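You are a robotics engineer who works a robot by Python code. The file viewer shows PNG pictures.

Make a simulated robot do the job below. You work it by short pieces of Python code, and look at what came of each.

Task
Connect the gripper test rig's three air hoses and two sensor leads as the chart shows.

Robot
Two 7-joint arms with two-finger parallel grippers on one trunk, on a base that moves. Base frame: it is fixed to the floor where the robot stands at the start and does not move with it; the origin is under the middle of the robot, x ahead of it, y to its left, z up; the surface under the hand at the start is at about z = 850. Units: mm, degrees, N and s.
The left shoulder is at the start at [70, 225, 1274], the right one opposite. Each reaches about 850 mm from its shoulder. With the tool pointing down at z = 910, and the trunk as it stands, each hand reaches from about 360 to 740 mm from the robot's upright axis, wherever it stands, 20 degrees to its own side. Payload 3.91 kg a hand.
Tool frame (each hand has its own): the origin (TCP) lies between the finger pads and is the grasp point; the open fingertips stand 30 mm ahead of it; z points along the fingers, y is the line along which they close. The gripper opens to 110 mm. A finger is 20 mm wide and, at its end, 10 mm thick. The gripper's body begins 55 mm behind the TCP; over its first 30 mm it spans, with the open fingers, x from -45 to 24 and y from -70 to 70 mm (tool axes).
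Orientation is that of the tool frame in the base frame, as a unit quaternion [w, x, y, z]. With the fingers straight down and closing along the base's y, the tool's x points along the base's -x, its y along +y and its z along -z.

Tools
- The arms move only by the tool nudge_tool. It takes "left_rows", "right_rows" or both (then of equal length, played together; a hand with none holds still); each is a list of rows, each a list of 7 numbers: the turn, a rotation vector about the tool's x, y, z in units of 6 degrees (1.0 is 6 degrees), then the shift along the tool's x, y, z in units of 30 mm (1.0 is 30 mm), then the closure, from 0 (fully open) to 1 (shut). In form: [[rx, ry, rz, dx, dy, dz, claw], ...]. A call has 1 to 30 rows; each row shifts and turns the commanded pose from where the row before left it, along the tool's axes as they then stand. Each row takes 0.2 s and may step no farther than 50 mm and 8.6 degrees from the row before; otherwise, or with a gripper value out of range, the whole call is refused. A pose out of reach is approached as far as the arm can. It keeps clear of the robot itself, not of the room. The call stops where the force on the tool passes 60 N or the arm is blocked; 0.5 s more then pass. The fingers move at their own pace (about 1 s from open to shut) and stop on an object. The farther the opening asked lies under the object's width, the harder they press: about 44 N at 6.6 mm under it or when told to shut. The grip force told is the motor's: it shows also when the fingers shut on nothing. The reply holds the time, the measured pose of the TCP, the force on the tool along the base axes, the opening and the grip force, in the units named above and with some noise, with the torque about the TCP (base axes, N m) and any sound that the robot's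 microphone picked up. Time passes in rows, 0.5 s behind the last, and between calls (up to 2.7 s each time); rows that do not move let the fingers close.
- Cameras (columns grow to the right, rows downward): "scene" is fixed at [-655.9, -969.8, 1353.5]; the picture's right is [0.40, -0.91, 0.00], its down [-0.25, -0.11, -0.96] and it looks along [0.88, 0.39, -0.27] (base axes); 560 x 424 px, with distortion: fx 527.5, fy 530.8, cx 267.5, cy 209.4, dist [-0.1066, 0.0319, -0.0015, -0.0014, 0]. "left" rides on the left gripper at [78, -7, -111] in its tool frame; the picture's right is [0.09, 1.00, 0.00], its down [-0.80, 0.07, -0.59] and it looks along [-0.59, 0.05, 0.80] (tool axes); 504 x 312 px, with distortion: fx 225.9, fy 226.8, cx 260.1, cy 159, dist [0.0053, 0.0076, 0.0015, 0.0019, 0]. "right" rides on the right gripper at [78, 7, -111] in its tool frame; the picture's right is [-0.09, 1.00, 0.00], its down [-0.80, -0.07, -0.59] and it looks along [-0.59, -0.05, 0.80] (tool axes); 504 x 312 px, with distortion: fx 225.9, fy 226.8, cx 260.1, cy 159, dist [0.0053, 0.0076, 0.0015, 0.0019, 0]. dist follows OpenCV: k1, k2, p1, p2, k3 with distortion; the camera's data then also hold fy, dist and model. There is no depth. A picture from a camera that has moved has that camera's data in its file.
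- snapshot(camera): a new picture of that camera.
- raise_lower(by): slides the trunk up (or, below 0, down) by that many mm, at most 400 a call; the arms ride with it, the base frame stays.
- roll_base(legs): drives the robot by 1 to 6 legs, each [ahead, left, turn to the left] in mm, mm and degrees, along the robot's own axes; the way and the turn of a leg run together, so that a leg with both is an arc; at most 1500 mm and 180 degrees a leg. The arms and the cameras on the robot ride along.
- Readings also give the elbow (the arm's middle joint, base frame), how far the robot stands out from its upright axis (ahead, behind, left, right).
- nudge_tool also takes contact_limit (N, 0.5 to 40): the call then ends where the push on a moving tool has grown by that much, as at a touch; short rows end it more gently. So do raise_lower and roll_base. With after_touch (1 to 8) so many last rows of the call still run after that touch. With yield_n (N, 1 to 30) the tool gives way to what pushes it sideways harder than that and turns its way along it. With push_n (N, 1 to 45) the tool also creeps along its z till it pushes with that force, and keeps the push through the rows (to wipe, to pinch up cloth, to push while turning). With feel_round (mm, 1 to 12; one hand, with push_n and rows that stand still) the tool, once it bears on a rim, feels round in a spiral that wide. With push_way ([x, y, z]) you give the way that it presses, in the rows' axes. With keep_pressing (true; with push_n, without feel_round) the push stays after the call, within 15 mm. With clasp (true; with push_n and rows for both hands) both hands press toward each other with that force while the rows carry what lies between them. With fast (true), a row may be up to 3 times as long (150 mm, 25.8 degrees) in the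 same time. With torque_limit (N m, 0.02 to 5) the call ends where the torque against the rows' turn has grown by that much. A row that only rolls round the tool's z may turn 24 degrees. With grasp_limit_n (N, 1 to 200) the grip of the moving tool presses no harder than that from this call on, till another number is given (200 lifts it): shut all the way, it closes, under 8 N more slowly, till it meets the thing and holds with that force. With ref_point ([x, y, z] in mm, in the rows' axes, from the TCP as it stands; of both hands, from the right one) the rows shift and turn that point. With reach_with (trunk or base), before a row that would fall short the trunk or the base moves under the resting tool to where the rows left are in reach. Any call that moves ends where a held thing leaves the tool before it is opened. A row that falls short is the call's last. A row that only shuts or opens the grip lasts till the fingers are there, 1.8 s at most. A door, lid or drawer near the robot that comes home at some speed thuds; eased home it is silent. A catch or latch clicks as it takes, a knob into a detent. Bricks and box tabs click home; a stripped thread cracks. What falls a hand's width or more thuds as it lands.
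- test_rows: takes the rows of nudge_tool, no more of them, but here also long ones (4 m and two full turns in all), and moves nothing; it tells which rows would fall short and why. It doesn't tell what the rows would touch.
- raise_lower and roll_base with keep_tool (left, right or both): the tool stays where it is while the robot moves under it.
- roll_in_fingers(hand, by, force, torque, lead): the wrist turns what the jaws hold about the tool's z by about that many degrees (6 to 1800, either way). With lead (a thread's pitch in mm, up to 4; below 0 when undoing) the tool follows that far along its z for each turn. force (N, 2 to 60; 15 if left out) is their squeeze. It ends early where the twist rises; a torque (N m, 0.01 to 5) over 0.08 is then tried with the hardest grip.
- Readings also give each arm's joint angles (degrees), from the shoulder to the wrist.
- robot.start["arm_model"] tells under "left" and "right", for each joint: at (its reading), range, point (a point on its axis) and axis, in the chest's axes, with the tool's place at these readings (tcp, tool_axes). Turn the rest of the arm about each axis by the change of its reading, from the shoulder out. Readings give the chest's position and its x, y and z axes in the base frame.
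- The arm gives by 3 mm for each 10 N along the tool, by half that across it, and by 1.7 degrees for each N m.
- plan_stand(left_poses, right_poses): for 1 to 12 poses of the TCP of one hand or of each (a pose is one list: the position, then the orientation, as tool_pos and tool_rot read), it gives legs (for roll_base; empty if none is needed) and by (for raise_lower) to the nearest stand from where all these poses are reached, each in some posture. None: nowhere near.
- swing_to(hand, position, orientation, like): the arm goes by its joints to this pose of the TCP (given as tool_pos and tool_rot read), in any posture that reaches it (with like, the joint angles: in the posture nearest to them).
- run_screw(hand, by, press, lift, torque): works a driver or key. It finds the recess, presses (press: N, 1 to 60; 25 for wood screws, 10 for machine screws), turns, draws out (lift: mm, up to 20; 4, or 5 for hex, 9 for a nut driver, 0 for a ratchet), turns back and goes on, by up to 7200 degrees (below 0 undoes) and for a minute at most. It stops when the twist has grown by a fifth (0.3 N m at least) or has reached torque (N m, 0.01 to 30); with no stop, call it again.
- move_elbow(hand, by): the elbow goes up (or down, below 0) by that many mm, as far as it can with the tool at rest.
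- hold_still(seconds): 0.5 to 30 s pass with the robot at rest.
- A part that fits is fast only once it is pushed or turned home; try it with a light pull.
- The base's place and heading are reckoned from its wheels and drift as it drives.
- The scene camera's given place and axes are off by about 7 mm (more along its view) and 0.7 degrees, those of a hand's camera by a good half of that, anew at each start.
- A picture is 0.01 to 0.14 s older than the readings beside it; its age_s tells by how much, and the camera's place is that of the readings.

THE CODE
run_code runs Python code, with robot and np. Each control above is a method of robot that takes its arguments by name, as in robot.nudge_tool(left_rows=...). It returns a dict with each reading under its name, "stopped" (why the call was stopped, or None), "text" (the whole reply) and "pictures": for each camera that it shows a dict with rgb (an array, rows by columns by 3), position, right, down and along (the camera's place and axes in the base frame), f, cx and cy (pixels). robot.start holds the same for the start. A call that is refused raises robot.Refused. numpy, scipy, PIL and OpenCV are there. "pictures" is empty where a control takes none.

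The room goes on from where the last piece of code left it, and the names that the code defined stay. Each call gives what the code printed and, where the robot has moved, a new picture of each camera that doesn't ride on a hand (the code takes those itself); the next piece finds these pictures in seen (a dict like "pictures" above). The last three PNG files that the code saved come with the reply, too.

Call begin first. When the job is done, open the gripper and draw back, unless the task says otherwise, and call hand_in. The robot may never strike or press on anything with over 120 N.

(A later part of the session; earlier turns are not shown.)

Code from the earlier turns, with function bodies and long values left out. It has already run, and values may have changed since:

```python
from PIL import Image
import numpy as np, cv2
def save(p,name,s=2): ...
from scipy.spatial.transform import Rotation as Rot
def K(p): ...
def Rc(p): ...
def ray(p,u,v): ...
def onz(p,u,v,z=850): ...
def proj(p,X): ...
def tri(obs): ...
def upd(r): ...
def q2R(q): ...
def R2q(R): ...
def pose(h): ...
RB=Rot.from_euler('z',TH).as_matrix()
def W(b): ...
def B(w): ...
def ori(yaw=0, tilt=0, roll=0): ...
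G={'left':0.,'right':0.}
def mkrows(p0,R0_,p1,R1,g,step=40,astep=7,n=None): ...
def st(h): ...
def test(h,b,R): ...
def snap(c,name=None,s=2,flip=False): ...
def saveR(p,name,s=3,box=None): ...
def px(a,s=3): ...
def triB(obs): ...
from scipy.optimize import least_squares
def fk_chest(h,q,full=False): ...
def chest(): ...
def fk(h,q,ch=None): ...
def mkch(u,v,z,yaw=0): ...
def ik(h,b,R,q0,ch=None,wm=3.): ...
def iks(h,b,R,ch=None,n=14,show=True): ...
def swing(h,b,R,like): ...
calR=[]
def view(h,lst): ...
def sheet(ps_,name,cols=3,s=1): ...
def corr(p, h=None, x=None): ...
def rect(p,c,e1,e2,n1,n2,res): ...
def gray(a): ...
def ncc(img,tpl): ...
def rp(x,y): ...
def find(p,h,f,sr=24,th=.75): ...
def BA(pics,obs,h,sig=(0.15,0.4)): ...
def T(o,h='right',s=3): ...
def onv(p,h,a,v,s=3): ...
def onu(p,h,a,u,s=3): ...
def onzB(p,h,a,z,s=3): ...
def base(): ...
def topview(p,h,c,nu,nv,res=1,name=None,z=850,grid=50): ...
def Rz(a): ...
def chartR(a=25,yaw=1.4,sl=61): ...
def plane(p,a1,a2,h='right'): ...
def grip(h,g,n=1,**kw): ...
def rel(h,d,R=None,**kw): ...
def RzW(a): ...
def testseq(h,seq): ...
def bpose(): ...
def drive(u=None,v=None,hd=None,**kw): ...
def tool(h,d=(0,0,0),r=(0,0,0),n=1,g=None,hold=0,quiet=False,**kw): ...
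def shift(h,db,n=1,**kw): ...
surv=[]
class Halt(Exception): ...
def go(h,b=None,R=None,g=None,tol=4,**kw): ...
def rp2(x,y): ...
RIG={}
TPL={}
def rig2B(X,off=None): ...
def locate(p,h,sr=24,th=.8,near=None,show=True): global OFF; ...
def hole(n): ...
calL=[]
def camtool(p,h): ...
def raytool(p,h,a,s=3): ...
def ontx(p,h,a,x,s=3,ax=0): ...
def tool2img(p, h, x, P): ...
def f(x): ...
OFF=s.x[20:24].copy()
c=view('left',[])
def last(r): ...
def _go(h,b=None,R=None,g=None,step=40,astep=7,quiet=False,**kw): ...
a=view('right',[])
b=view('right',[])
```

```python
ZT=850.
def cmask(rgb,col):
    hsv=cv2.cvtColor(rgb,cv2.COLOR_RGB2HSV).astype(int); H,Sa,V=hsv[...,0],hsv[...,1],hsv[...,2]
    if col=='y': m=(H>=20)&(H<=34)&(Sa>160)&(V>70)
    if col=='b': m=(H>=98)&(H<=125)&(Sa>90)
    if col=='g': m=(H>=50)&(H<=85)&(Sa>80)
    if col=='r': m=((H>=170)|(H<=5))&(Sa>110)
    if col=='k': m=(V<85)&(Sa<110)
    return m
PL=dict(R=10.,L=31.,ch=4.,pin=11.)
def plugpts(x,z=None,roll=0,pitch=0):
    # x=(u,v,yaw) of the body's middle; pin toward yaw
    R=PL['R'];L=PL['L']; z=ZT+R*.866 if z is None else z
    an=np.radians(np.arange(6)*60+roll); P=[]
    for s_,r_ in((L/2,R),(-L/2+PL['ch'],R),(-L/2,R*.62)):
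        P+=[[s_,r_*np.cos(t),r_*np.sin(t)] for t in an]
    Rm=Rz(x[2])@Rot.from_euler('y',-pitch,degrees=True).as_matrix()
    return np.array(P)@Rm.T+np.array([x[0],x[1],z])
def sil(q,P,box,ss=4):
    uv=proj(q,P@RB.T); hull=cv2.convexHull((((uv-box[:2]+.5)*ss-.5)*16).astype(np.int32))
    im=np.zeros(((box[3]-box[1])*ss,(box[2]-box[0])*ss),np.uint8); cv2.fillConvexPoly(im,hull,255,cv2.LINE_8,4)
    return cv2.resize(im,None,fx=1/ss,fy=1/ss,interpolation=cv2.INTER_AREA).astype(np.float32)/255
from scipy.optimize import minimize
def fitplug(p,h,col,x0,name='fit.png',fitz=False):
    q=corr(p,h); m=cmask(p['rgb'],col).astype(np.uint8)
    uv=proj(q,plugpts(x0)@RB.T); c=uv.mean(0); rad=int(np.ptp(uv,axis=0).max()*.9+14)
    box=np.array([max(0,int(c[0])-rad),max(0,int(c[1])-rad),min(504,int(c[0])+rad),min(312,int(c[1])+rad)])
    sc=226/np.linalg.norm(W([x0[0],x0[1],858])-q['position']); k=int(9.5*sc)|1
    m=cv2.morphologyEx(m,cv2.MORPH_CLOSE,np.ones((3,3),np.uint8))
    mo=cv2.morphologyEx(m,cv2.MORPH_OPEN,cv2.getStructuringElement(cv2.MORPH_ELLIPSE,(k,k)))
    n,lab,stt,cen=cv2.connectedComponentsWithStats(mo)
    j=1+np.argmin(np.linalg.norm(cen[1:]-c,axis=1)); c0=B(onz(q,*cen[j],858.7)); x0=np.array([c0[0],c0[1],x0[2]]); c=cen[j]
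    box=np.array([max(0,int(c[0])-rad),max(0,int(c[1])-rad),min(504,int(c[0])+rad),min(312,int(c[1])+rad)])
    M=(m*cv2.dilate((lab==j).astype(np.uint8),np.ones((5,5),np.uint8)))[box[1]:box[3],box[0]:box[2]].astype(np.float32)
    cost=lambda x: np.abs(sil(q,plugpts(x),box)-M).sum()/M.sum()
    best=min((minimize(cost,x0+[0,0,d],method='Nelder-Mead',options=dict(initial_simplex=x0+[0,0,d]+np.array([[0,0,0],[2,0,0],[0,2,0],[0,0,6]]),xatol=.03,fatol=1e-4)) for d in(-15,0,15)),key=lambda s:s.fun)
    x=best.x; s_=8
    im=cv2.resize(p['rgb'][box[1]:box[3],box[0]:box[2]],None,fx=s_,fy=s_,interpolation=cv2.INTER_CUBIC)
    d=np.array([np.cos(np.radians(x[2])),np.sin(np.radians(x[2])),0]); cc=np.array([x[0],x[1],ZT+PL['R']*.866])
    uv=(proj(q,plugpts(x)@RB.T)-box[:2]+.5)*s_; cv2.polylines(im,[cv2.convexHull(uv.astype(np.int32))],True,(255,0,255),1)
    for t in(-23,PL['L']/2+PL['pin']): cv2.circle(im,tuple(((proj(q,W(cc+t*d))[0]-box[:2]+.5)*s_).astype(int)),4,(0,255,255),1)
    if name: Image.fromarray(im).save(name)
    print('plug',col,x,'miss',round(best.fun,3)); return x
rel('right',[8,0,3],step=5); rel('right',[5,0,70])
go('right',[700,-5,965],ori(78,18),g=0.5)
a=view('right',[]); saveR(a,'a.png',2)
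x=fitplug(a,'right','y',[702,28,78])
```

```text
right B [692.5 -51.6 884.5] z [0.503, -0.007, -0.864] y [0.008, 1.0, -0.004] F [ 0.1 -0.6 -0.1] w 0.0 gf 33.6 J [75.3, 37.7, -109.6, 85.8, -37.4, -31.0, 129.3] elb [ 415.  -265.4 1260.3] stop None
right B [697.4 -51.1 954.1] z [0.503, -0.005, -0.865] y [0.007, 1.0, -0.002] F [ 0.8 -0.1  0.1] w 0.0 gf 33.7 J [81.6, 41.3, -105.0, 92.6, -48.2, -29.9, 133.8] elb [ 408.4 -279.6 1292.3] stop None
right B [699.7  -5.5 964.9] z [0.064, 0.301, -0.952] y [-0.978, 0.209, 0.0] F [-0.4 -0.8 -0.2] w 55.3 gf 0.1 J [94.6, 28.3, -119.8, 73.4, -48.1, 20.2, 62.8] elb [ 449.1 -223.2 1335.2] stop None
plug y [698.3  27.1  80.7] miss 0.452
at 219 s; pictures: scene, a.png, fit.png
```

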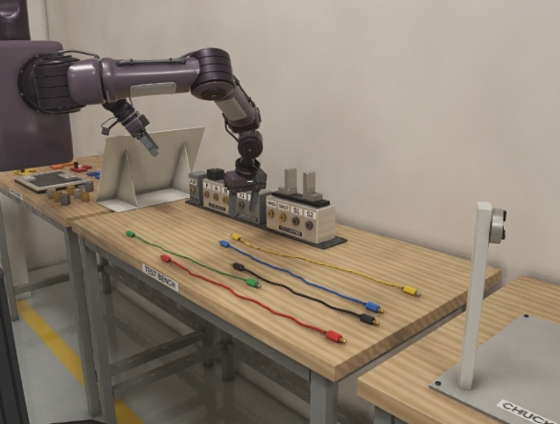

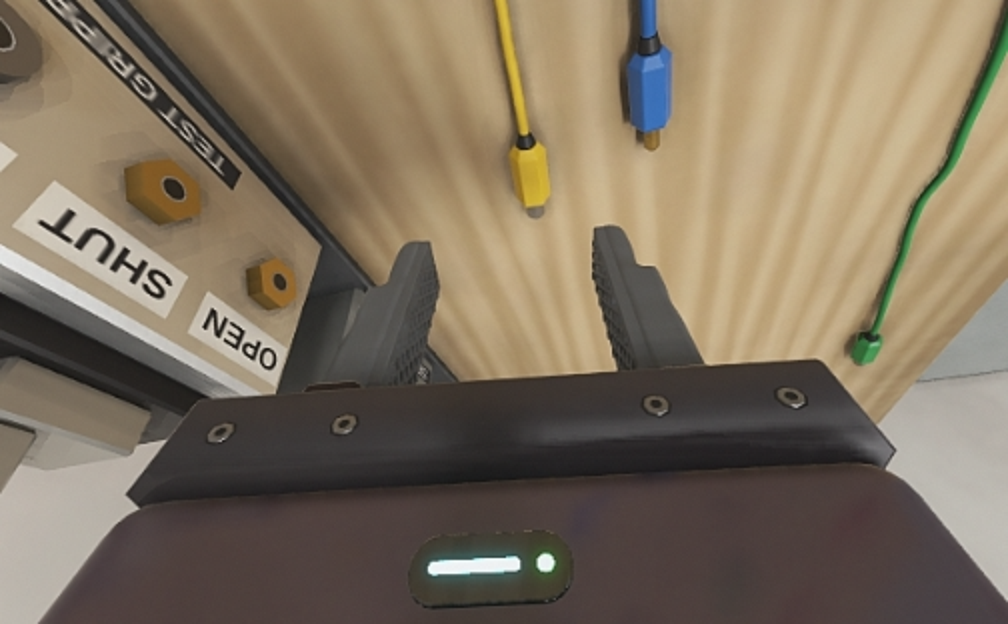

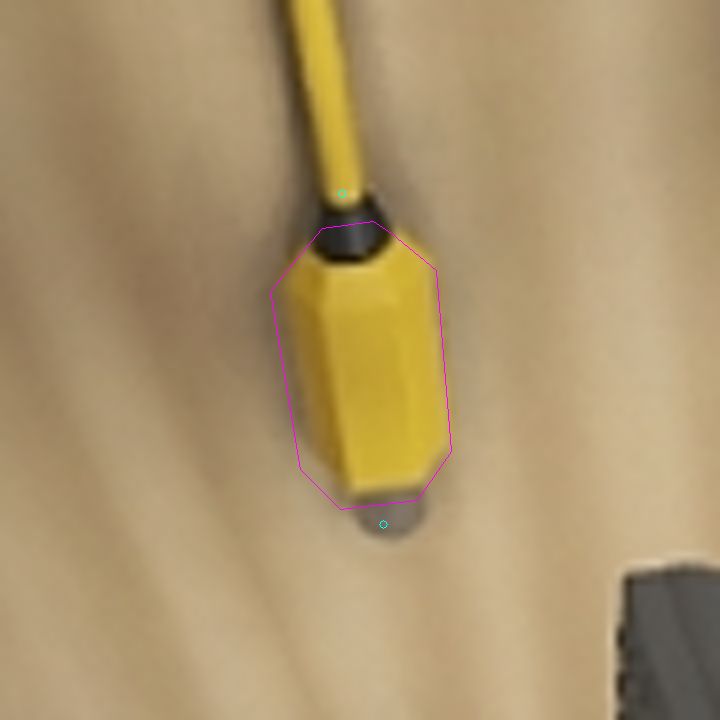

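```python
hsv=cv2.cvtColor(a['rgb'],cv2.COLOR_RGB2HSV); print(hsv[88,250:280].T)
def cmask(rgb,col):
    hsv=cv2.cvtColor(rgb,cv2.COLOR_RGB2HSV).astype(int); H,Sa,V=hsv[...,0],hsv[...,1],hsv[...,2]
    if col=='y': m=(H>=19)&(H<=34)&(Sa>135)&(V>70)
    if col=='b': m=(H>=98)&(H<=125)&(Sa>50)
    if col=='g': m=(H>=40)&(H<=85)&(Sa>70)
    if col=='r': m=((H>=170)|(H<=8))&(Sa>110)
    if col=='k': m=(V<85)&(Sa<110)
    return m
for R_,L_ in [(9,30),(9.5,30),(10,30),(10,32),(9.5,32),(9,32)]:
    PL.update(R=R_,L=L_); print(R_,L_); fitplug(a,'right','b',[640,0,88],None); fitplug(a,'right','y',[698,27,80],None)
```

```text
[[ 17  17  17  16  17  18  19  20  20  21  22  23  23  23  23  23  23  23
   23  24  24  24  23  23  22  20  19  19  19  19]
 [ 94  93  91  90  94 114 140 167 187 202 191 183 188 189 190 189 189 192
  194 190 191 188 183 160 135 101  86  81  81  82]
 [146 142 140 130 127 123 137 145 147 149 171 190 189 190 192 194 194 195
  198 205 206 207 205 202 178 172 174 177 179 184]]
9 30
plug b [637.6   1.5  88.5] miss 0.113
plug y [697.4  26.7  82.3] miss 0.133
9.5 30
plug b [637.9   1.2  87.4] miss 0.166
plug y [697.4  26.1  81.9] miss 0.167
10 30
plug b [637.9   1.   84.5] miss 0.226
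plug y [697.7  25.6  82.2] miss 0.227
10 32
plug b [638.4   2.   84.4] miss 0.281
plug y [697.7  26.2  79.5] miss 0.278
9.5 32
plug b [638.    1.8  85.4] miss 0.214
plug y [697.5  25.9  81. ] miss 0.205
9 32
plug b [637.4   1.7  89.2] miss 0.144
plug y [697.3  26.1  82.2] miss 0.156
at 219 s; pictures: none, as the robot has not moved
```

```python
PL.update(R=9.,L=30.)
TILT=18.; FWD=8.
def dirv(y): return np.array([np.cos(np.radians(y)),np.sin(np.radians(y)),0])
def gpose(x,dz=0): return np.array([x[0],x[1],ZT+32.6+dz])-FWD*dirv(x[2]), ori(x[2],TILT)
x=fitplug(a,'right','y',[698,27,80],None)
go('right',*gpose(x,30),g=0.66)
a=view('right',[]); x=fitplug(a,'right','y',x)
go('right',*gpose(x,10),step=10)
go('right',*gpose(x,0),step=2.5,contact_limit=4)
b=view('right',[]); saveR(b,'a.png')
```

```text
plug y [697.4  26.7  82.3] miss 0.133
right B [695.6  18.6 913.3] z [0.041, 0.309, -0.95] y [-0.992, 0.13, -0.001] F [-1.1 -0.1  0.1] w 37.5 gf 0.0 J [88.0, 22.4, -120.7, 66.4, -44.3, 20.3, 58.6] elb [ 461.2 -195.1 1303. ] stop None
plug y [697.3  26.3  81.3] miss 0.159
right B [697.2  16.9 891.6] z [0.049, 0.304, -0.951] y [-0.989, 0.147, -0.004] F [ 1.   0.1 -0.7] w 37.5 gf 0.0 J [85.2, 21.6, -120.8, 64.0, -42.7, 19.2, 58.3] elb [ 456.6 -192.2 1290. ] stop None
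right B [695.8  18.7 884.1] z [0.042, 0.308, -0.951] y [-0.988, 0.152, 0.005] F [-0.3 -0.3 -0.1] w 37.5 gf 0.0 J [84.0, 20.9, -120.7, 62.7, -42.4, 19.3, 58.4] elb [ 460.7 -187.4 1285.3] stop None
at 223 s; pictures: scene, fit.png, a.png
```

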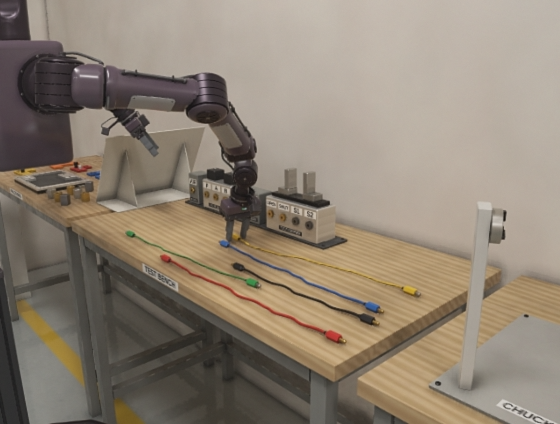

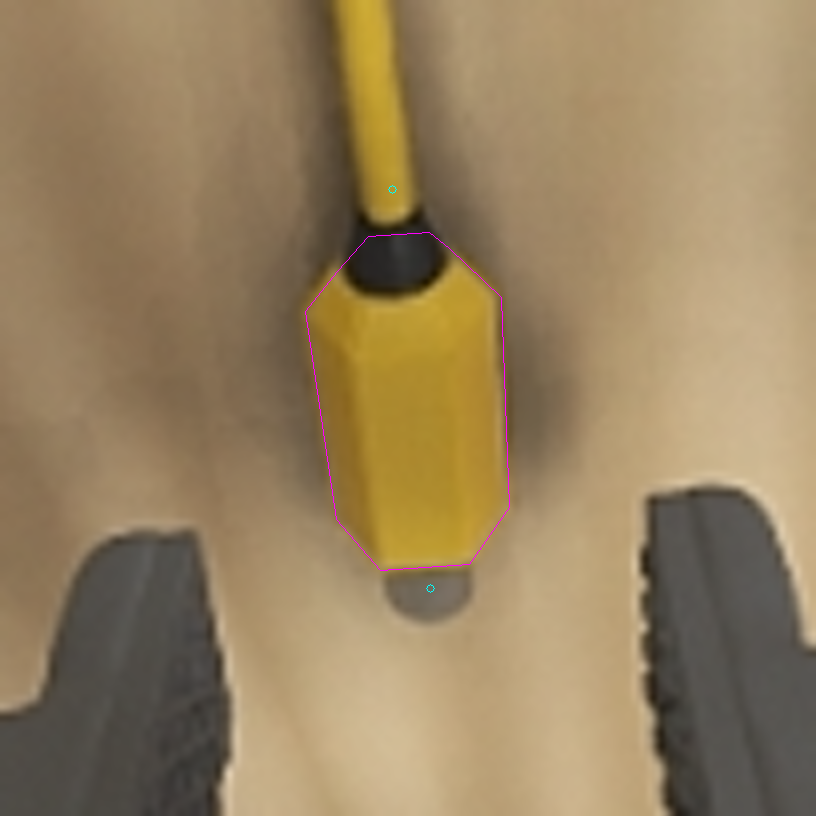

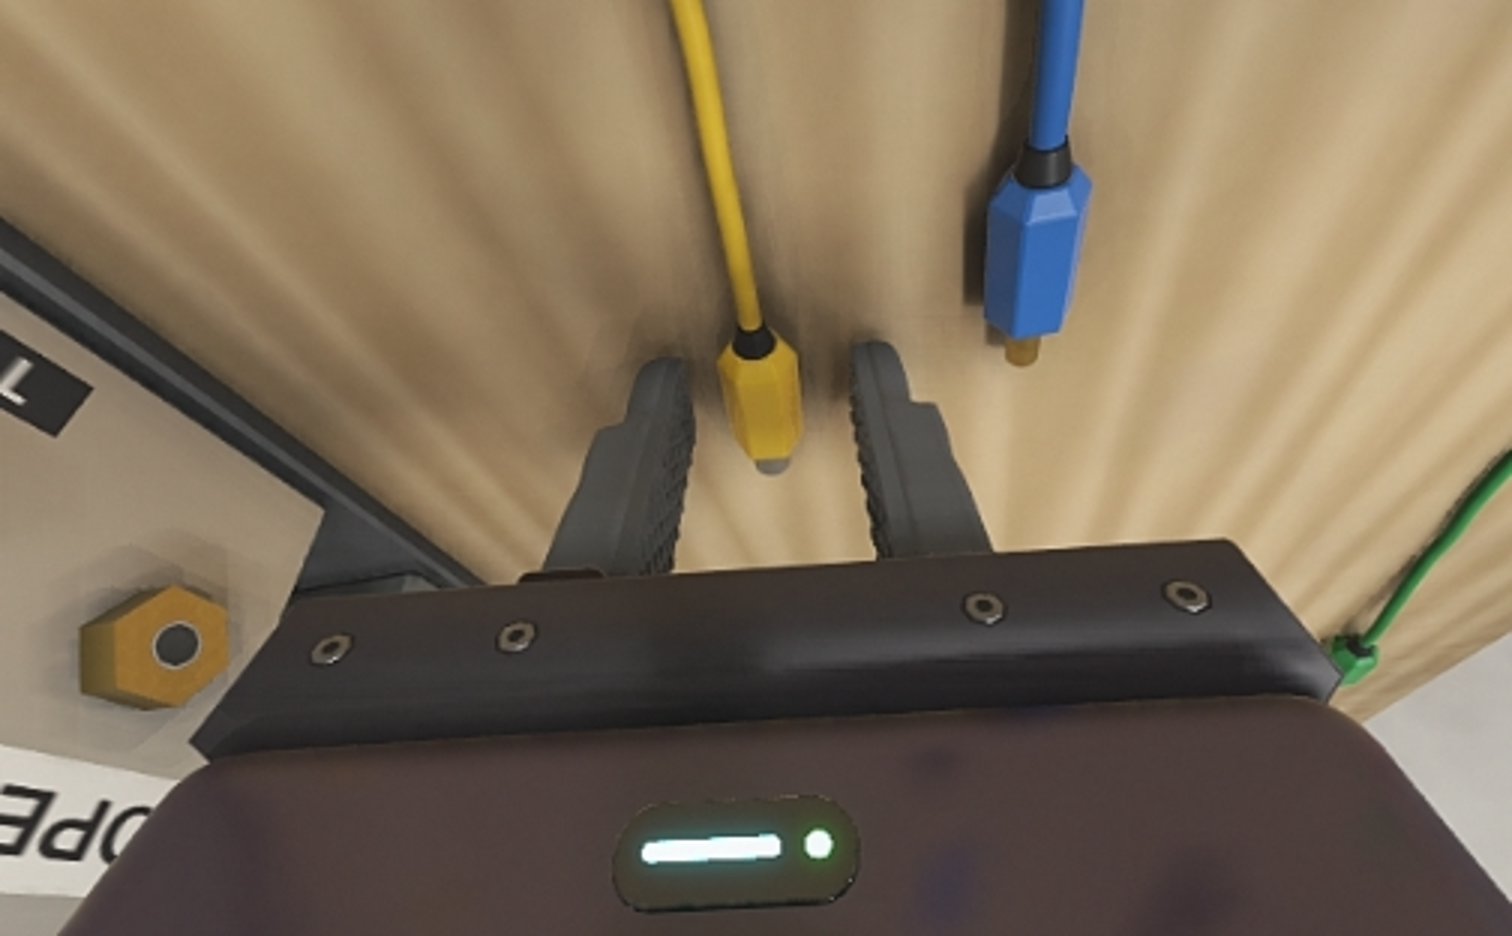

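```python
def fine(h,b,R=None,tol=.45,n=3,**kw):
    for i in range(n):
        p,Ra=pose(h); e=np.array(b)-B(p); rv=np.zeros(3) if R is None else Rot.from_matrix(Ra.T@R).as_rotvec(degrees=True)
        if np.linalg.norm(e)<tol and np.linalg.norm(rv)<.5: break
        if np.linalg.norm(rv)<.4: rv*=0
        r=tool(h,Ra.T@W(e)*.85,rv*.8,hold=1,quiet=True,**kw)
        if r['stopped']: break
    st(h)
fine('right',gpose(x,0)[0]+[0.8,0,0],contact_limit=4)
grip('right',1.0,5)
GP=dict(tp=B(pose('right')[0]),R=pose('right')[1].copy(),x=x.copy())
b=view('right',[]); saveR(b,'a.png',8,(205,80,305,180))
rel('right',[0,0,35],step=8)
c=view('right',[]); saveR(c,'b.png',8,(205,80,305,180))
```

```text
right B [696.6  18.4 882.6] z [0.042, 0.308, -0.951] y [-0.988, 0.152, 0.005] F [ 0.4  0.4 -0.4] w 37.5 gf 0.0 J [83.9, 20.9, -120.7, 62.4, -42.4, 19.4, 58.2] elb [ 462.9 -189.1 1286.6] stop None
right B [697.1  20.2 882.8] z [0.042, 0.308, -0.951] y [-0.988, 0.152, 0.005] F [ 0.  -0.1 -0.4] w 16.5 gf 40.8 J [83.9, 20.7, -120.6, 62.2, -42.5, 19.6, 58.1] elb [ 459.3 -186.  1283.6] stop None
right B [697.1  20.7 920.5] z [0.042, 0.308, -0.951] y [-0.988, 0.152, 0.005] F [ 0.3 -0.1 -0.5] w 16.5 gf 40.9 J [90.1, 22.9, -121.9, 68.4, -43.8, 20.6, 61.4] elb [ 460.4 -198.6 1311.8] stop None
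at 230 s; pictures: scene, a.png, b.png
```

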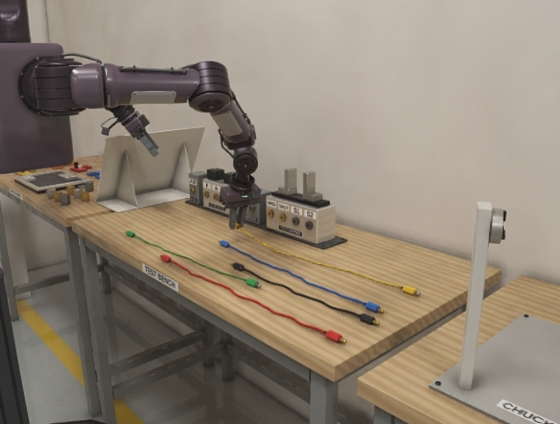

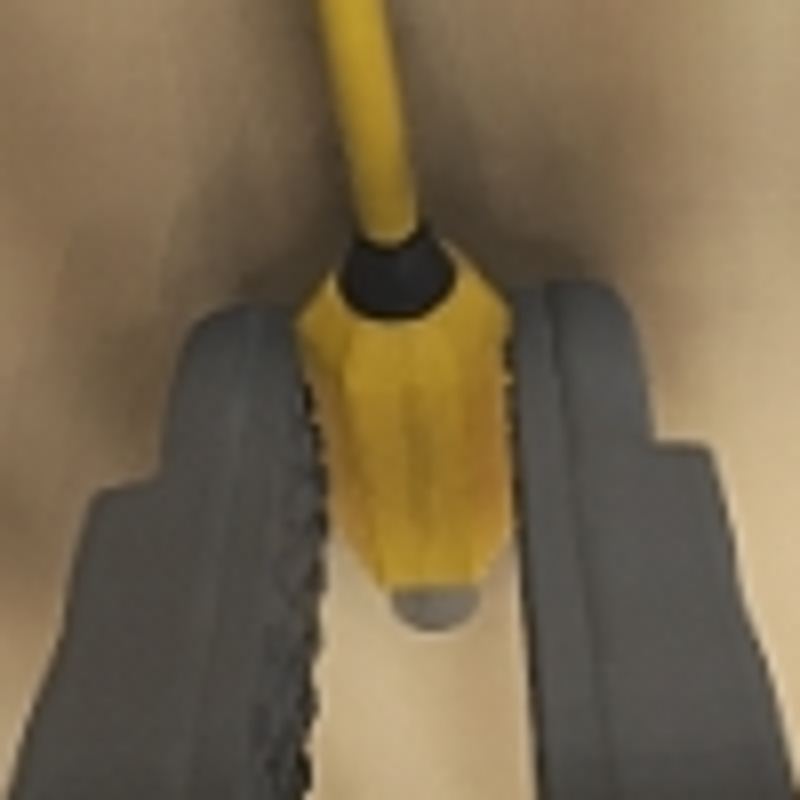

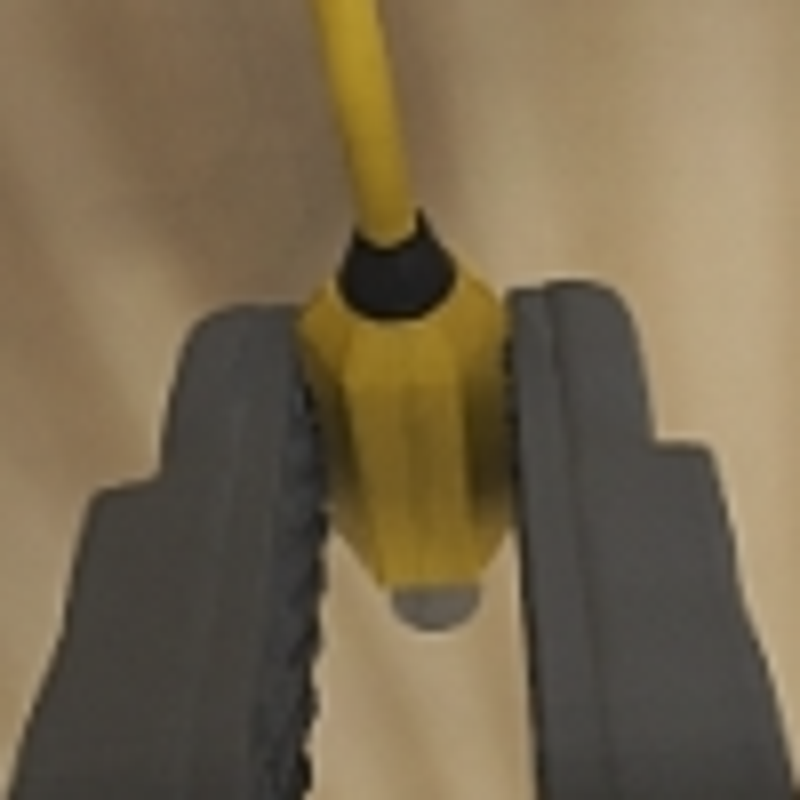

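```python
def inhand(GP):
    x=GP['x']; c=GP['R'].T@W(np.array([x[0],x[1],ZT+PL['R']*.866])-GP['tp']); c[1]=0
    t=np.radians(TILT); ax=GP['R'].T@W(dirv(x[2])); ax[1]=0; ax/=np.linalg.norm(ax)
    return c,ax
pc,pax=inhand(GP); print(pc,np.round(pax,3))
go('right',[715,110,935],ori(50,TILT),step=15,astep=4)
s1=snap('scene')
go('right',[745,158,935],ori(0.35,TILT),step=15,astep=4)
a=view('right',[]); locate(a,'right'); saveR(a,'a.png')
test('left',[740,330,1010],ori(-65,35))
```

```text
[ 2.   0.  25.6] [-1.   0.   0.3]
right B [713.7 108.9 933.3] z [0.203, 0.239, -0.95] y [-0.767, 0.641, -0.002] F [-1.3 -0.6 -0.5] w 16.5 gf 41.2 J [84.4, 13.5, -110.3, 64.9, -49.5, 2.6, 93.7] elb [ 469.9 -149.4 1289.6] stop None
right B [745.2 157.6 935.9] z [0.306, -0.001, -0.952] y [-0.007, 1.0, -0.003] F [ 0.6 -0.1 -0.4] w 16.5 gf 41.7 J [78.1, -6.9, -100.4, 38.3, -62.4, -13.3, 134.0] elb [ 464.3  -43.6 1265.2] stop None
rig [816.84, 7.93, 908.52, 0.47] ['lTEST', 'lGRIP', 'lVALVE', 'lBLOCK'] rms 0.16
every row is in reach
at 236 s; pictures: scene, a.png
```

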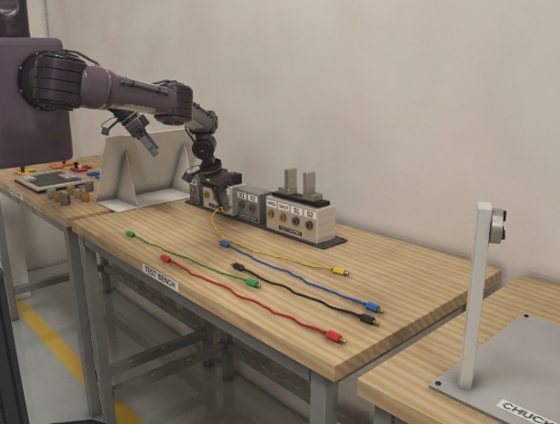

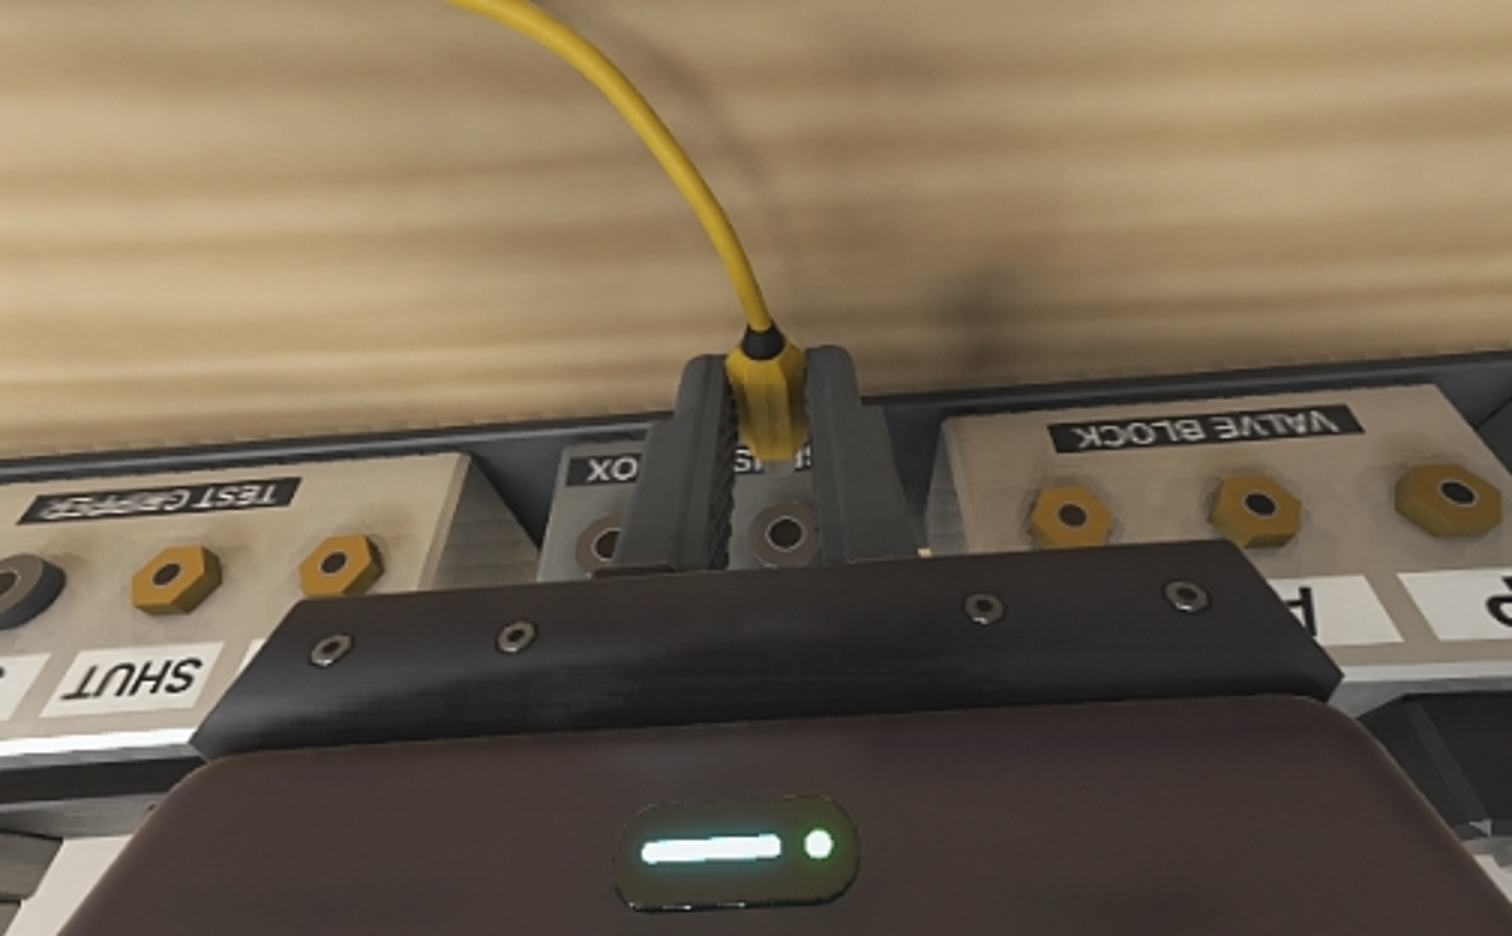

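```python
upd(robot.raise_lower(by=-60,keep_tool='both')); st('right'); st('left')
go('left',[722,320,985],ori(-62,38))
c=view('left',[]); locate(c,'left'); saveR(c,'b.png')
```

```text
right B [745.9 157.5 936.8] z [0.306, -0.003, -0.952] y [-0.007, 1.0, -0.005] F [-1.3  0.2 -0.6] w 16.5 gf 41.4 J [85.5, -4.0, -98.9, 46.1, -69.0, -11.2, 139.1] elb [ 473.4  -59.8 1238.5] stop None
left B [ 639.6  402.8 1100.8] z [0.501, -0.29, -0.815] y [0.498, 0.867, -0.003] F [ 0.2  0.5 -0.1] w 109.9 gf 0.0 J [122.4, 75.1, -115.9, 115.9, -56.5, 2.3, 103.1] elb [ 264.   643.7 1307.8] stop None
left B [722.8 318.8 984.7] z [0.289, -0.541, -0.79] y [0.882, 0.472, -0.001] F [-0.1 -0.5  0.6] w 109.9 gf 0.0 J [100.4, 49.3, -119.7, 85.9, -31.9, 21.7, 74.7] elb [ 384.8  568.  1298.1] stop None
rig [818.26, 7.37, 909.58, 0.33] ['lP', 'lB', 'lVALVE', 'lBLOCK', 'lX1', 'lX2'] rms 0.1
at 241 s; pictures: scene, b.png
```

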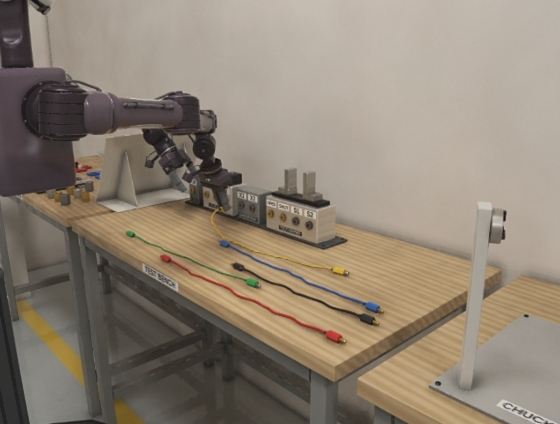

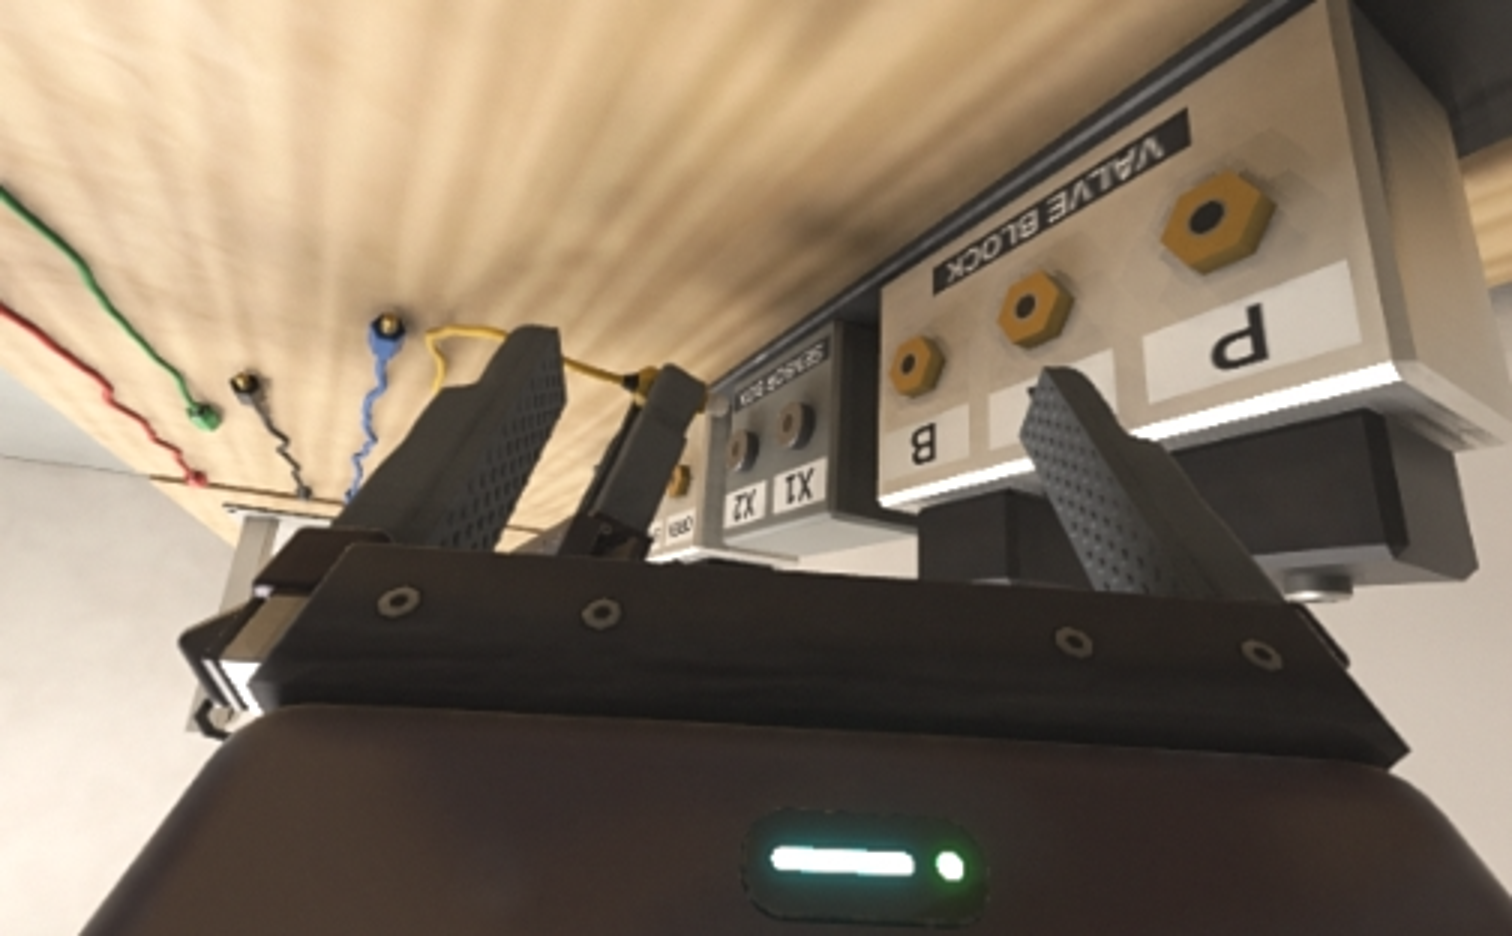

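```python
def holetpl(r,rim,n=34):
    ss=6; y,x=np.mgrid[:n*ss,:n*ss]; d=np.hypot(x-(n*ss-1)/2,y-(n*ss-1)/2)/ss*.5
    t=np.where(d<r,0.,np.where(d<r+rim,1.35,1.)); t=cv2.resize(t.astype(np.float32),(n,n),interpolation=cv2.INTER_AREA)
    return cv2.GaussianBlur(t,(0,0),.9)
for n in ['S1','S2','X1','X2']: TPL['h'+n]=holetpl(4.9,.7,30)
for n in ['OPEN','SHUT','A','B','P','AIR']: TPL['h'+n]=holetpl(3.8,.7,28)
def locate(p,h,sr=24,th=.8,near=None,show=True):
    global OFF
    q=corr(p,h); P0=OFF.copy(); cur=OFF.copy()
    for it,s_ in enumerate((sr,6)):
        ob=[]
        for k,t in TPL.items():
            X=rig2B(RIG[k],cur)[0]; uv=proj(q,W(X))[0]
            if not(5<uv[0]<499 and 5<uv[1]<200) or np.linalg.norm(W(X)-q['position'])>(near or (520 if k[0]=='l' else 330)): continue
            uv=find(p,h,dict(X=X,tpl=t),min(s_,10) if k[0]=='h' else s_,th)
            if uv is not None: ob.append((k,uv))
        if len(ob)<2: print('locate: too few',ob); return None
        Xr=np.array([RIG[k] for k,_ in ob]); U=np.array([u for _,u in ob]); c=Xr.mean(0)
        def f(x): return np.r_[((proj(q,rig2B(Xr,x)@RB.T)-U)/.25).ravel(),(rig2B(c,x)[0]-rig2B(c,P0)[0])/np.array([6,10,2]),(x[3]-P0[3])/.5]
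        s=least_squares(f,cur,loss='soft_l1'); cur=s.x
    OFF=cur
    if show: print('rig',np.round(OFF,2).tolist(),[k for k,_ in ob],'rms',round(float(np.sqrt(np.mean(s.fun[:-4]**2))*.25),2))
    return OFF
a=view('right',[]); locate(a,'right'); print(hole('X1'))
TIP=26.
def tipB(h): p,R=pose(h); return B(p+R@(pc+TIP*pax))
def inspose(n,gap):
    R=ori(OFF[3],TILT); return hole(n)-gap*dirv(OFF[3])-B(R@(pc+TIP*pax)),R
go('right',*inspose('X1',7),step=8); fine('right',*inspose('X1',7))
a=view('right',[]); locate(a,'right'); print(hole('X1'),tipB('right'))
c=view('left',[])
def mark(p,h,pts,name,box,s=8):
    im=cv2.resize(p['rgb'][box[1]:box[3],box[0]:box[2]],None,fx=s,fy=s,interpolation=cv2.INTER_CUBIC)
    for X,col in pts:
        u=((proj(corr(p,h),W(X))[0]-np.array(box[:2])+.5)*s).astype(int); cv2.drawMarker(im,tuple(int(t) for t in u),col,cv2.MARKER_CROSS,9,1)
    Image.fromarray(im).save(name)
mark(a,'right',[(hole('X1'),(255,0,255)),(tipB('right'),(0,255,255))],'a.png',(205,95,305,195))
mark(c,'left',[(hole('X1'),(255,0,255)),(tipB('right'),(0,255,255))],'b.png',(200,100,300,180),10)
```

```text
rig [816.55, 7.86, 908.64, 0.43] ['lTEST', 'lGRIP', 'lVALVE', 'lBLOCK', 'hX1', 'hOPEN', 'hSHUT', 'hA', 'hB', 'hP'] rms 0.2
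[815.4 158.3 908.6]
right B [777.2 158.1 934.9] z [0.311, 0.004, -0.951] y [-0.008, 1.0, 0.002] F [ 0.5 -0.6  0. ] w 16.5 gf 41.2 J [84.2, -11.6, -100.9, 28.8, -66.3, -6.2, 130.7] elb [ 467.2  -16.8 1237.6] stop None
right B [777.8 158.7 934. ] z [0.311, 0.004, -0.951] y [-0.006, 1.0, 0.002] F [ 0.1 -0.8 -0.4] w 16.5 gf 41.3 J [84.2, -12.2, -101.0, 27.7, -66.3, -5.9, 130.3] elb [ 464.8  -13.9 1239.4] stop None
rig [816.83, 8.09, 908.95, 0.35] ['lTEST', 'lA', 'lVALVE', 'lBLOCK', 'lBOX', 'hX2', 'hOPEN', 'hSHUT', 'hA', 'hB'] rms 0.17
[815.9 158.5 908.9] [809.6 158.8 908.8]
at 246 s; pictures: scene, a.png, b.png
```

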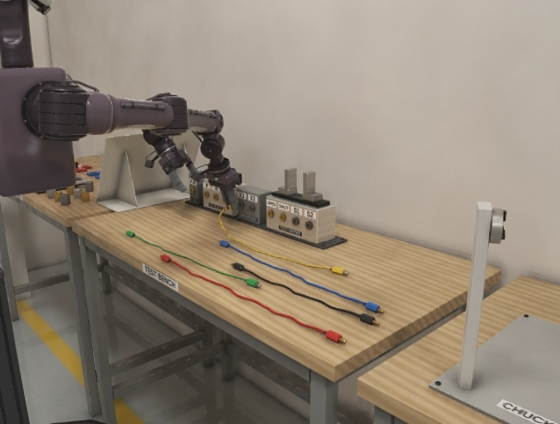

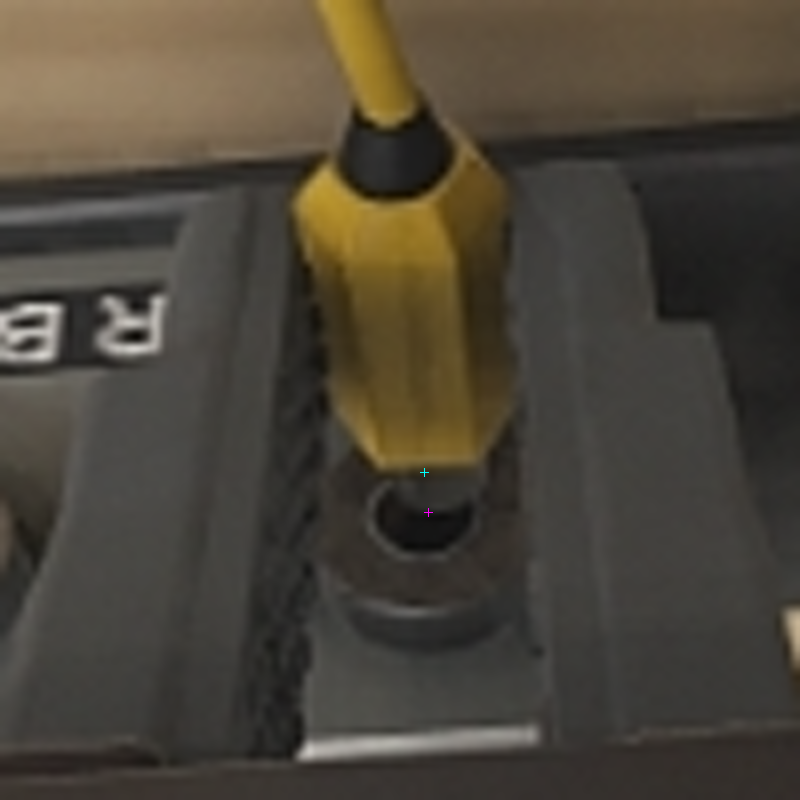

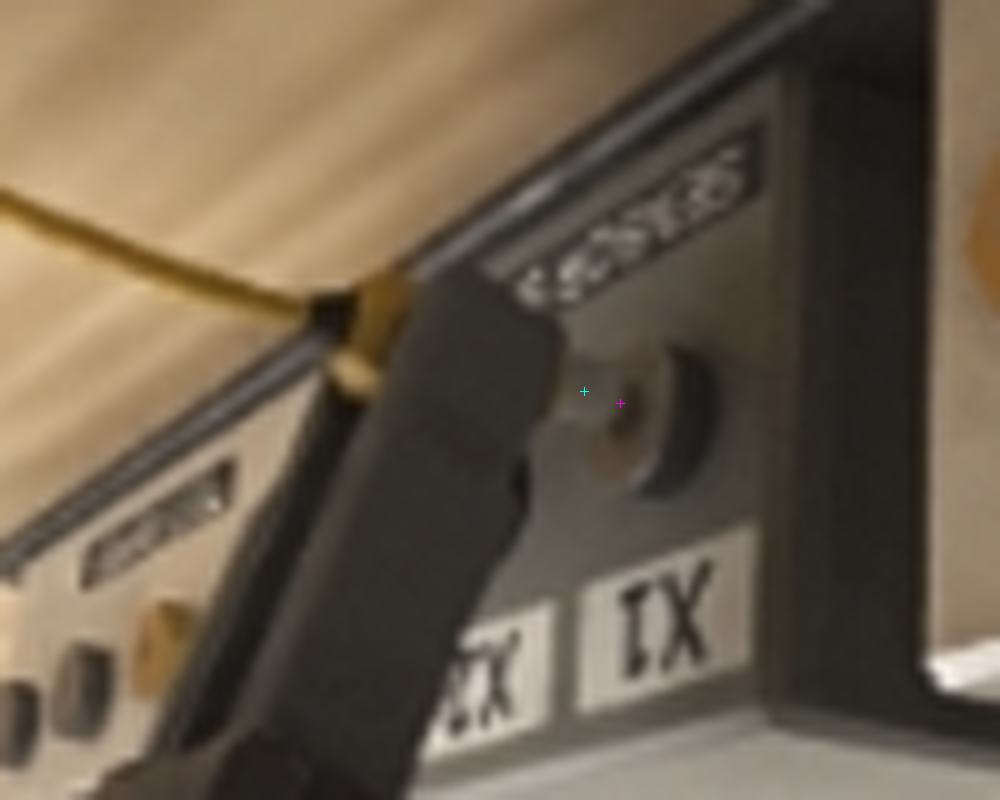

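```python
shift('right',[-15,0,0],n=2)
drive(135,180,keep_tool='both'); st('right'); st('left')
a=view('right',[]); locate(a,'right')
def pinlat(p,h,xy,box=(205,95),s=8):
    # lateral tool offset of the pin's tip from a picked point in the zoomed picture
    uv=np.array(xy)/s-.5+np.array(box); o,d=ray(corr(p,h),*uv); o=p['tR'].T@(o-p['tp']); d=p['tR'].T@d
    t=pc+TIP*pax; k=(t-o)@d; return (o+k*d)[1]
pc[1]=pinlat(a,'right',(437,470)); print(pc)
go('right',*inspose('X1',7),step=8); fine('right',*inspose('X1',7))
a=view('right',[]); locate(a,'right'); print(hole('X1'),tipB('right'))
c=view('left',[])
mark(a,'right',[(hole('X1'),(255,0,255)),(tipB('right'),(0,255,255))],'a.png',(205,95,305,195))
mark(c,'left',[(hole('X1'),(255,0,255)),(tipB('right'),(0,255,255))],'b.png',(200,100,300,180),10)
```

```text
right B [762.  158.4 933.4] z [0.311, 0.004, -0.951] y [-0.006, 1.0, 0.002] F [-1.3 -0.1  0.3] w 16.5 gf 41.4 J [84.4, -7.3, -99.1, 38.2, -67.3, -9.9, 134.8] elb [ 470.1  -38.7 1237.8] stop None
base [136.7 177.3] hd -0.3 chest z 1263.2 None
right B [760.6 158.2 932.8] z [0.311, 0.004, -0.951] y [-0.006, 1.0, 0.002] F [-0.2 -0.7 -0.1] w 16.5 gf 41.7 J [86.0, 8.4, -98.8, 62.1, -68.6, -13.8, 142.1] elb [ 501.9  -70.1 1241.6] stop None
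left B [721.6 315.9 984.5] z [0.289, -0.541, -0.79] y [0.882, 0.472, -0.001] F [0.3 0.1 0.5] w 109.9 gf 0.1 J [101.9, 48.0, -119.8, 94.8, -30.9, 14.3, 81.2] elb [ 420.4  615.5 1297.3] stop None
rig [816.53, 7.93, 908.93, 0.25] ['lTEST', 'lVALVE', 'lBLOCK', 'hX1', 'hX2', 'hOPEN', 'hSHUT', 'hA', 'hB'] rms 0.22
[ 2.  -0.  25.6]
right B [776.3 158.9 934.6] z [0.311, 0.004, -0.951] y [-0.006, 1.0, 0.002] F [-0.7  0.2 -0.7] w 16.5 gf 41.8 J [86.1, 5.8, -99.0, 56.1, -68.0, -12.0, 139.0] elb [ 501.3  -57.8 1242.3] stop None
right B [776.4 156.9 933.4] z [0.311, 0.004, -0.951] y [-0.006, 1.0, 0.002] F [ 0.9 -0.6 -1. ] w 16.5 gf 40.7 J [85.9, 6.1, -98.9, 56.3, -67.8, -12.2, 138.9] elb [ 503.2  -58.4 1240.2] stop None
rig [815.38, 8.17, 908.73, 0.18] ['lTEST', 'lA', 'lVALVE', 'lBLOCK', 'lBOX', 'hX2', 'hOPEN', 'hSHUT', 'hA', 'hB'] rms 0.17
[814.9 158.6 908.7] [808.4 157.2 908.4]
at 255 s; pictures: scene, a.png, b.png
```

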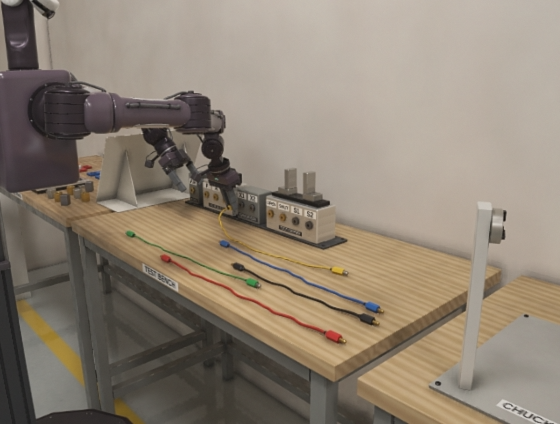

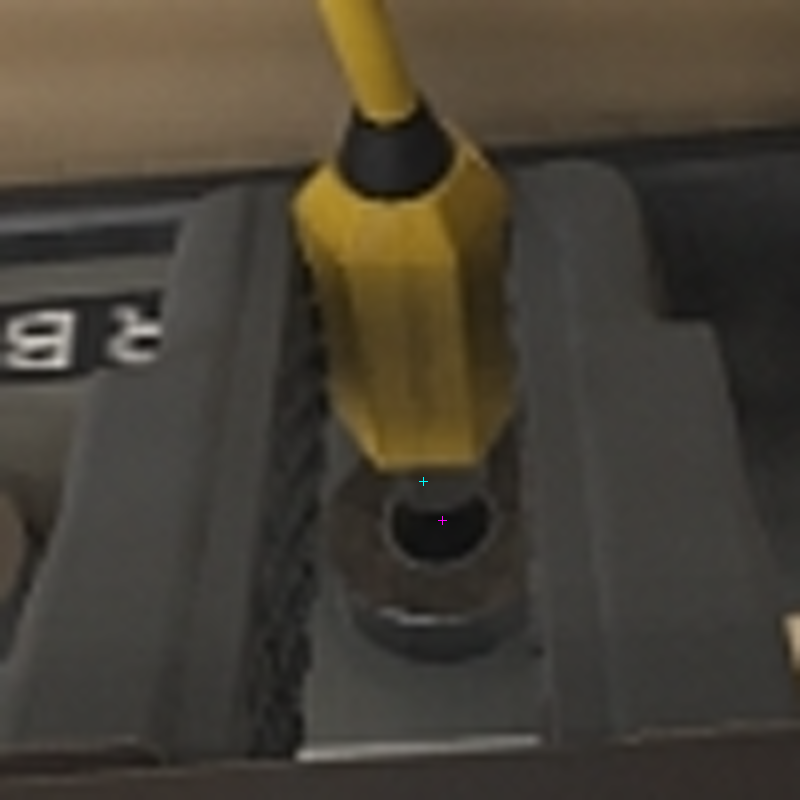

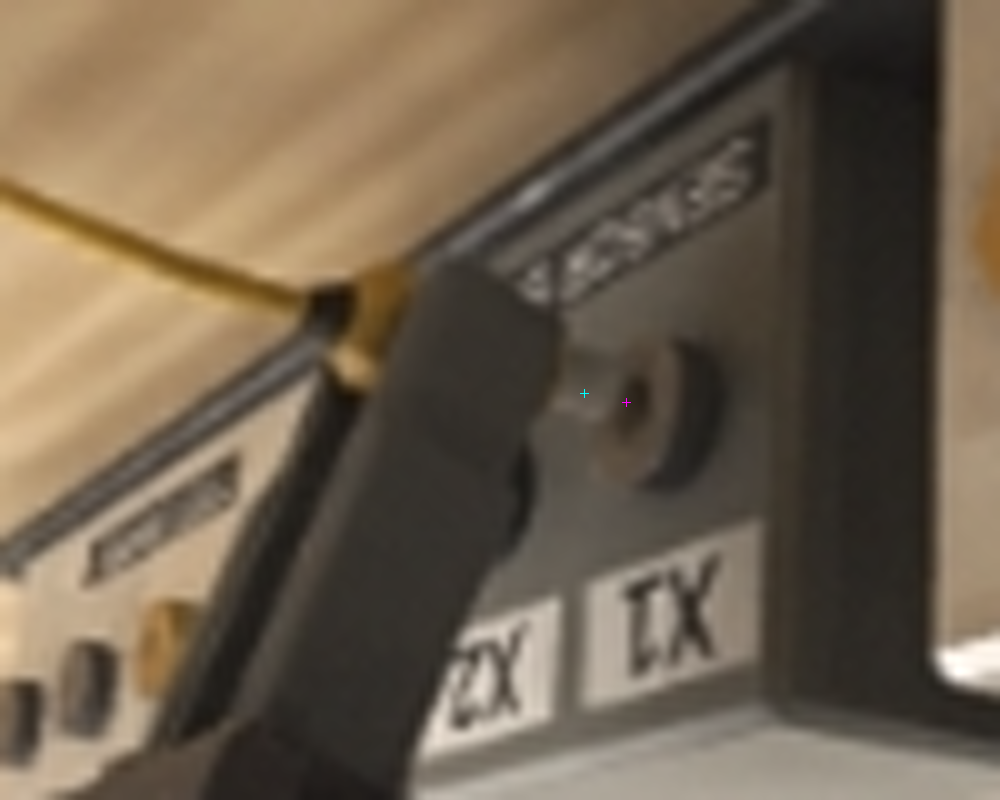

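```python
MT={}
for h,pics in(('right',calR[:10]+surv),('left',calL)):
    MT[h]=(np.mean([p['tR'].T@(np.array(p['position'])-p['tp']) for p in pics],0),Rot.from_matrix([p['tR'].T@Rc(corr(p,x=np.zeros(6))) for p in pics]).mean().as_matrix())
    print(MT[h][0],np.std([p['tR'].T@(np.array(p['position'])-p['tp']) for p in pics],0))
def view(h,lst=None,wait=True):
    if wait: upd(robot.hold_still(seconds=0.5))
    p=snap(h); p['tR']=Rc(corr(p,x=np.zeros(6)))@MT[h][1].T; p['tp']=np.array(p['position'],float)-p['tR']@MT[h][0]
    if lst is not None: lst.append(p)
    return p
def tipP(p): return B(p['tp']+p['tR']@(pc+TIP*pax))
r=tool('right',pax*20,n=20,contact_limit=8); last(r)
a=view('right'); st('right'); locate(a,'right'); print(hole('X1'),tipP(a))
c=view('left',wait=False)
mark(a,'right',[(hole('X1'),(255,0,255)),(tipP(a),(0,255,255))],'a.png',(205,95,305,195))
mark(c,'left',[(hole('X1'),(255,0,255)),(tipP(a),(0,255,255))],'b.png',(200,100,300,180),10)
```

```text
[  78.9    7.2 -111.2] [0.8 1.  1. ]
[  77.4   -6.8 -111.4] [1.2 0.9 0.9]
right B [782.4 158.2 933.8] z [0.313, 0.002, -0.95] y [-0.005, 1.0, 0.0] F [ 0.1 -0.7  2.4] w 16.5 gf 41.3 J [85.9, 5.2, -99.0, 54.3, -67.6, -11.8, 137.9] elb [ 503.8  -50.7 1238.7] stop stopped in row 8 (right hand): the force on the tool changed by as much as was asked; the commanded pose now lies on the row's line, as far along as the tool got
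["right joints allow a turn about the tool's z of: [180.0, -340.0]", "stopped in row 8 (right hand): the force on the tool changed by as much as was asked; the commanded pose now lies on the row's line, as far along as the tool got"]
right B [782.2 158.2 933.8] z [0.313, 0.002, -0.95] y [-0.005, 1.0, 0.0] F [ 0.1 -0.4  2.6] w 16.5 gf 41.6 J [85.9, 5.2, -99.0, 54.3, -67.6, -11.8, 137.9] elb [ 503.8  -50.7 1238.7] stop None
rig [815.18, 7.1, 907.86, 0.29] ['lTEST', 'lA', 'lVALVE', 'lBLOCK', 'lBOX', 'hX2', 'hOPEN', 'hSHUT', 'hA', 'hB'] rms 0.14
[814.4 157.5 907.9] [813.1 157.3 908. ]
at 257 s; pictures: scene, a.png, b.png
```

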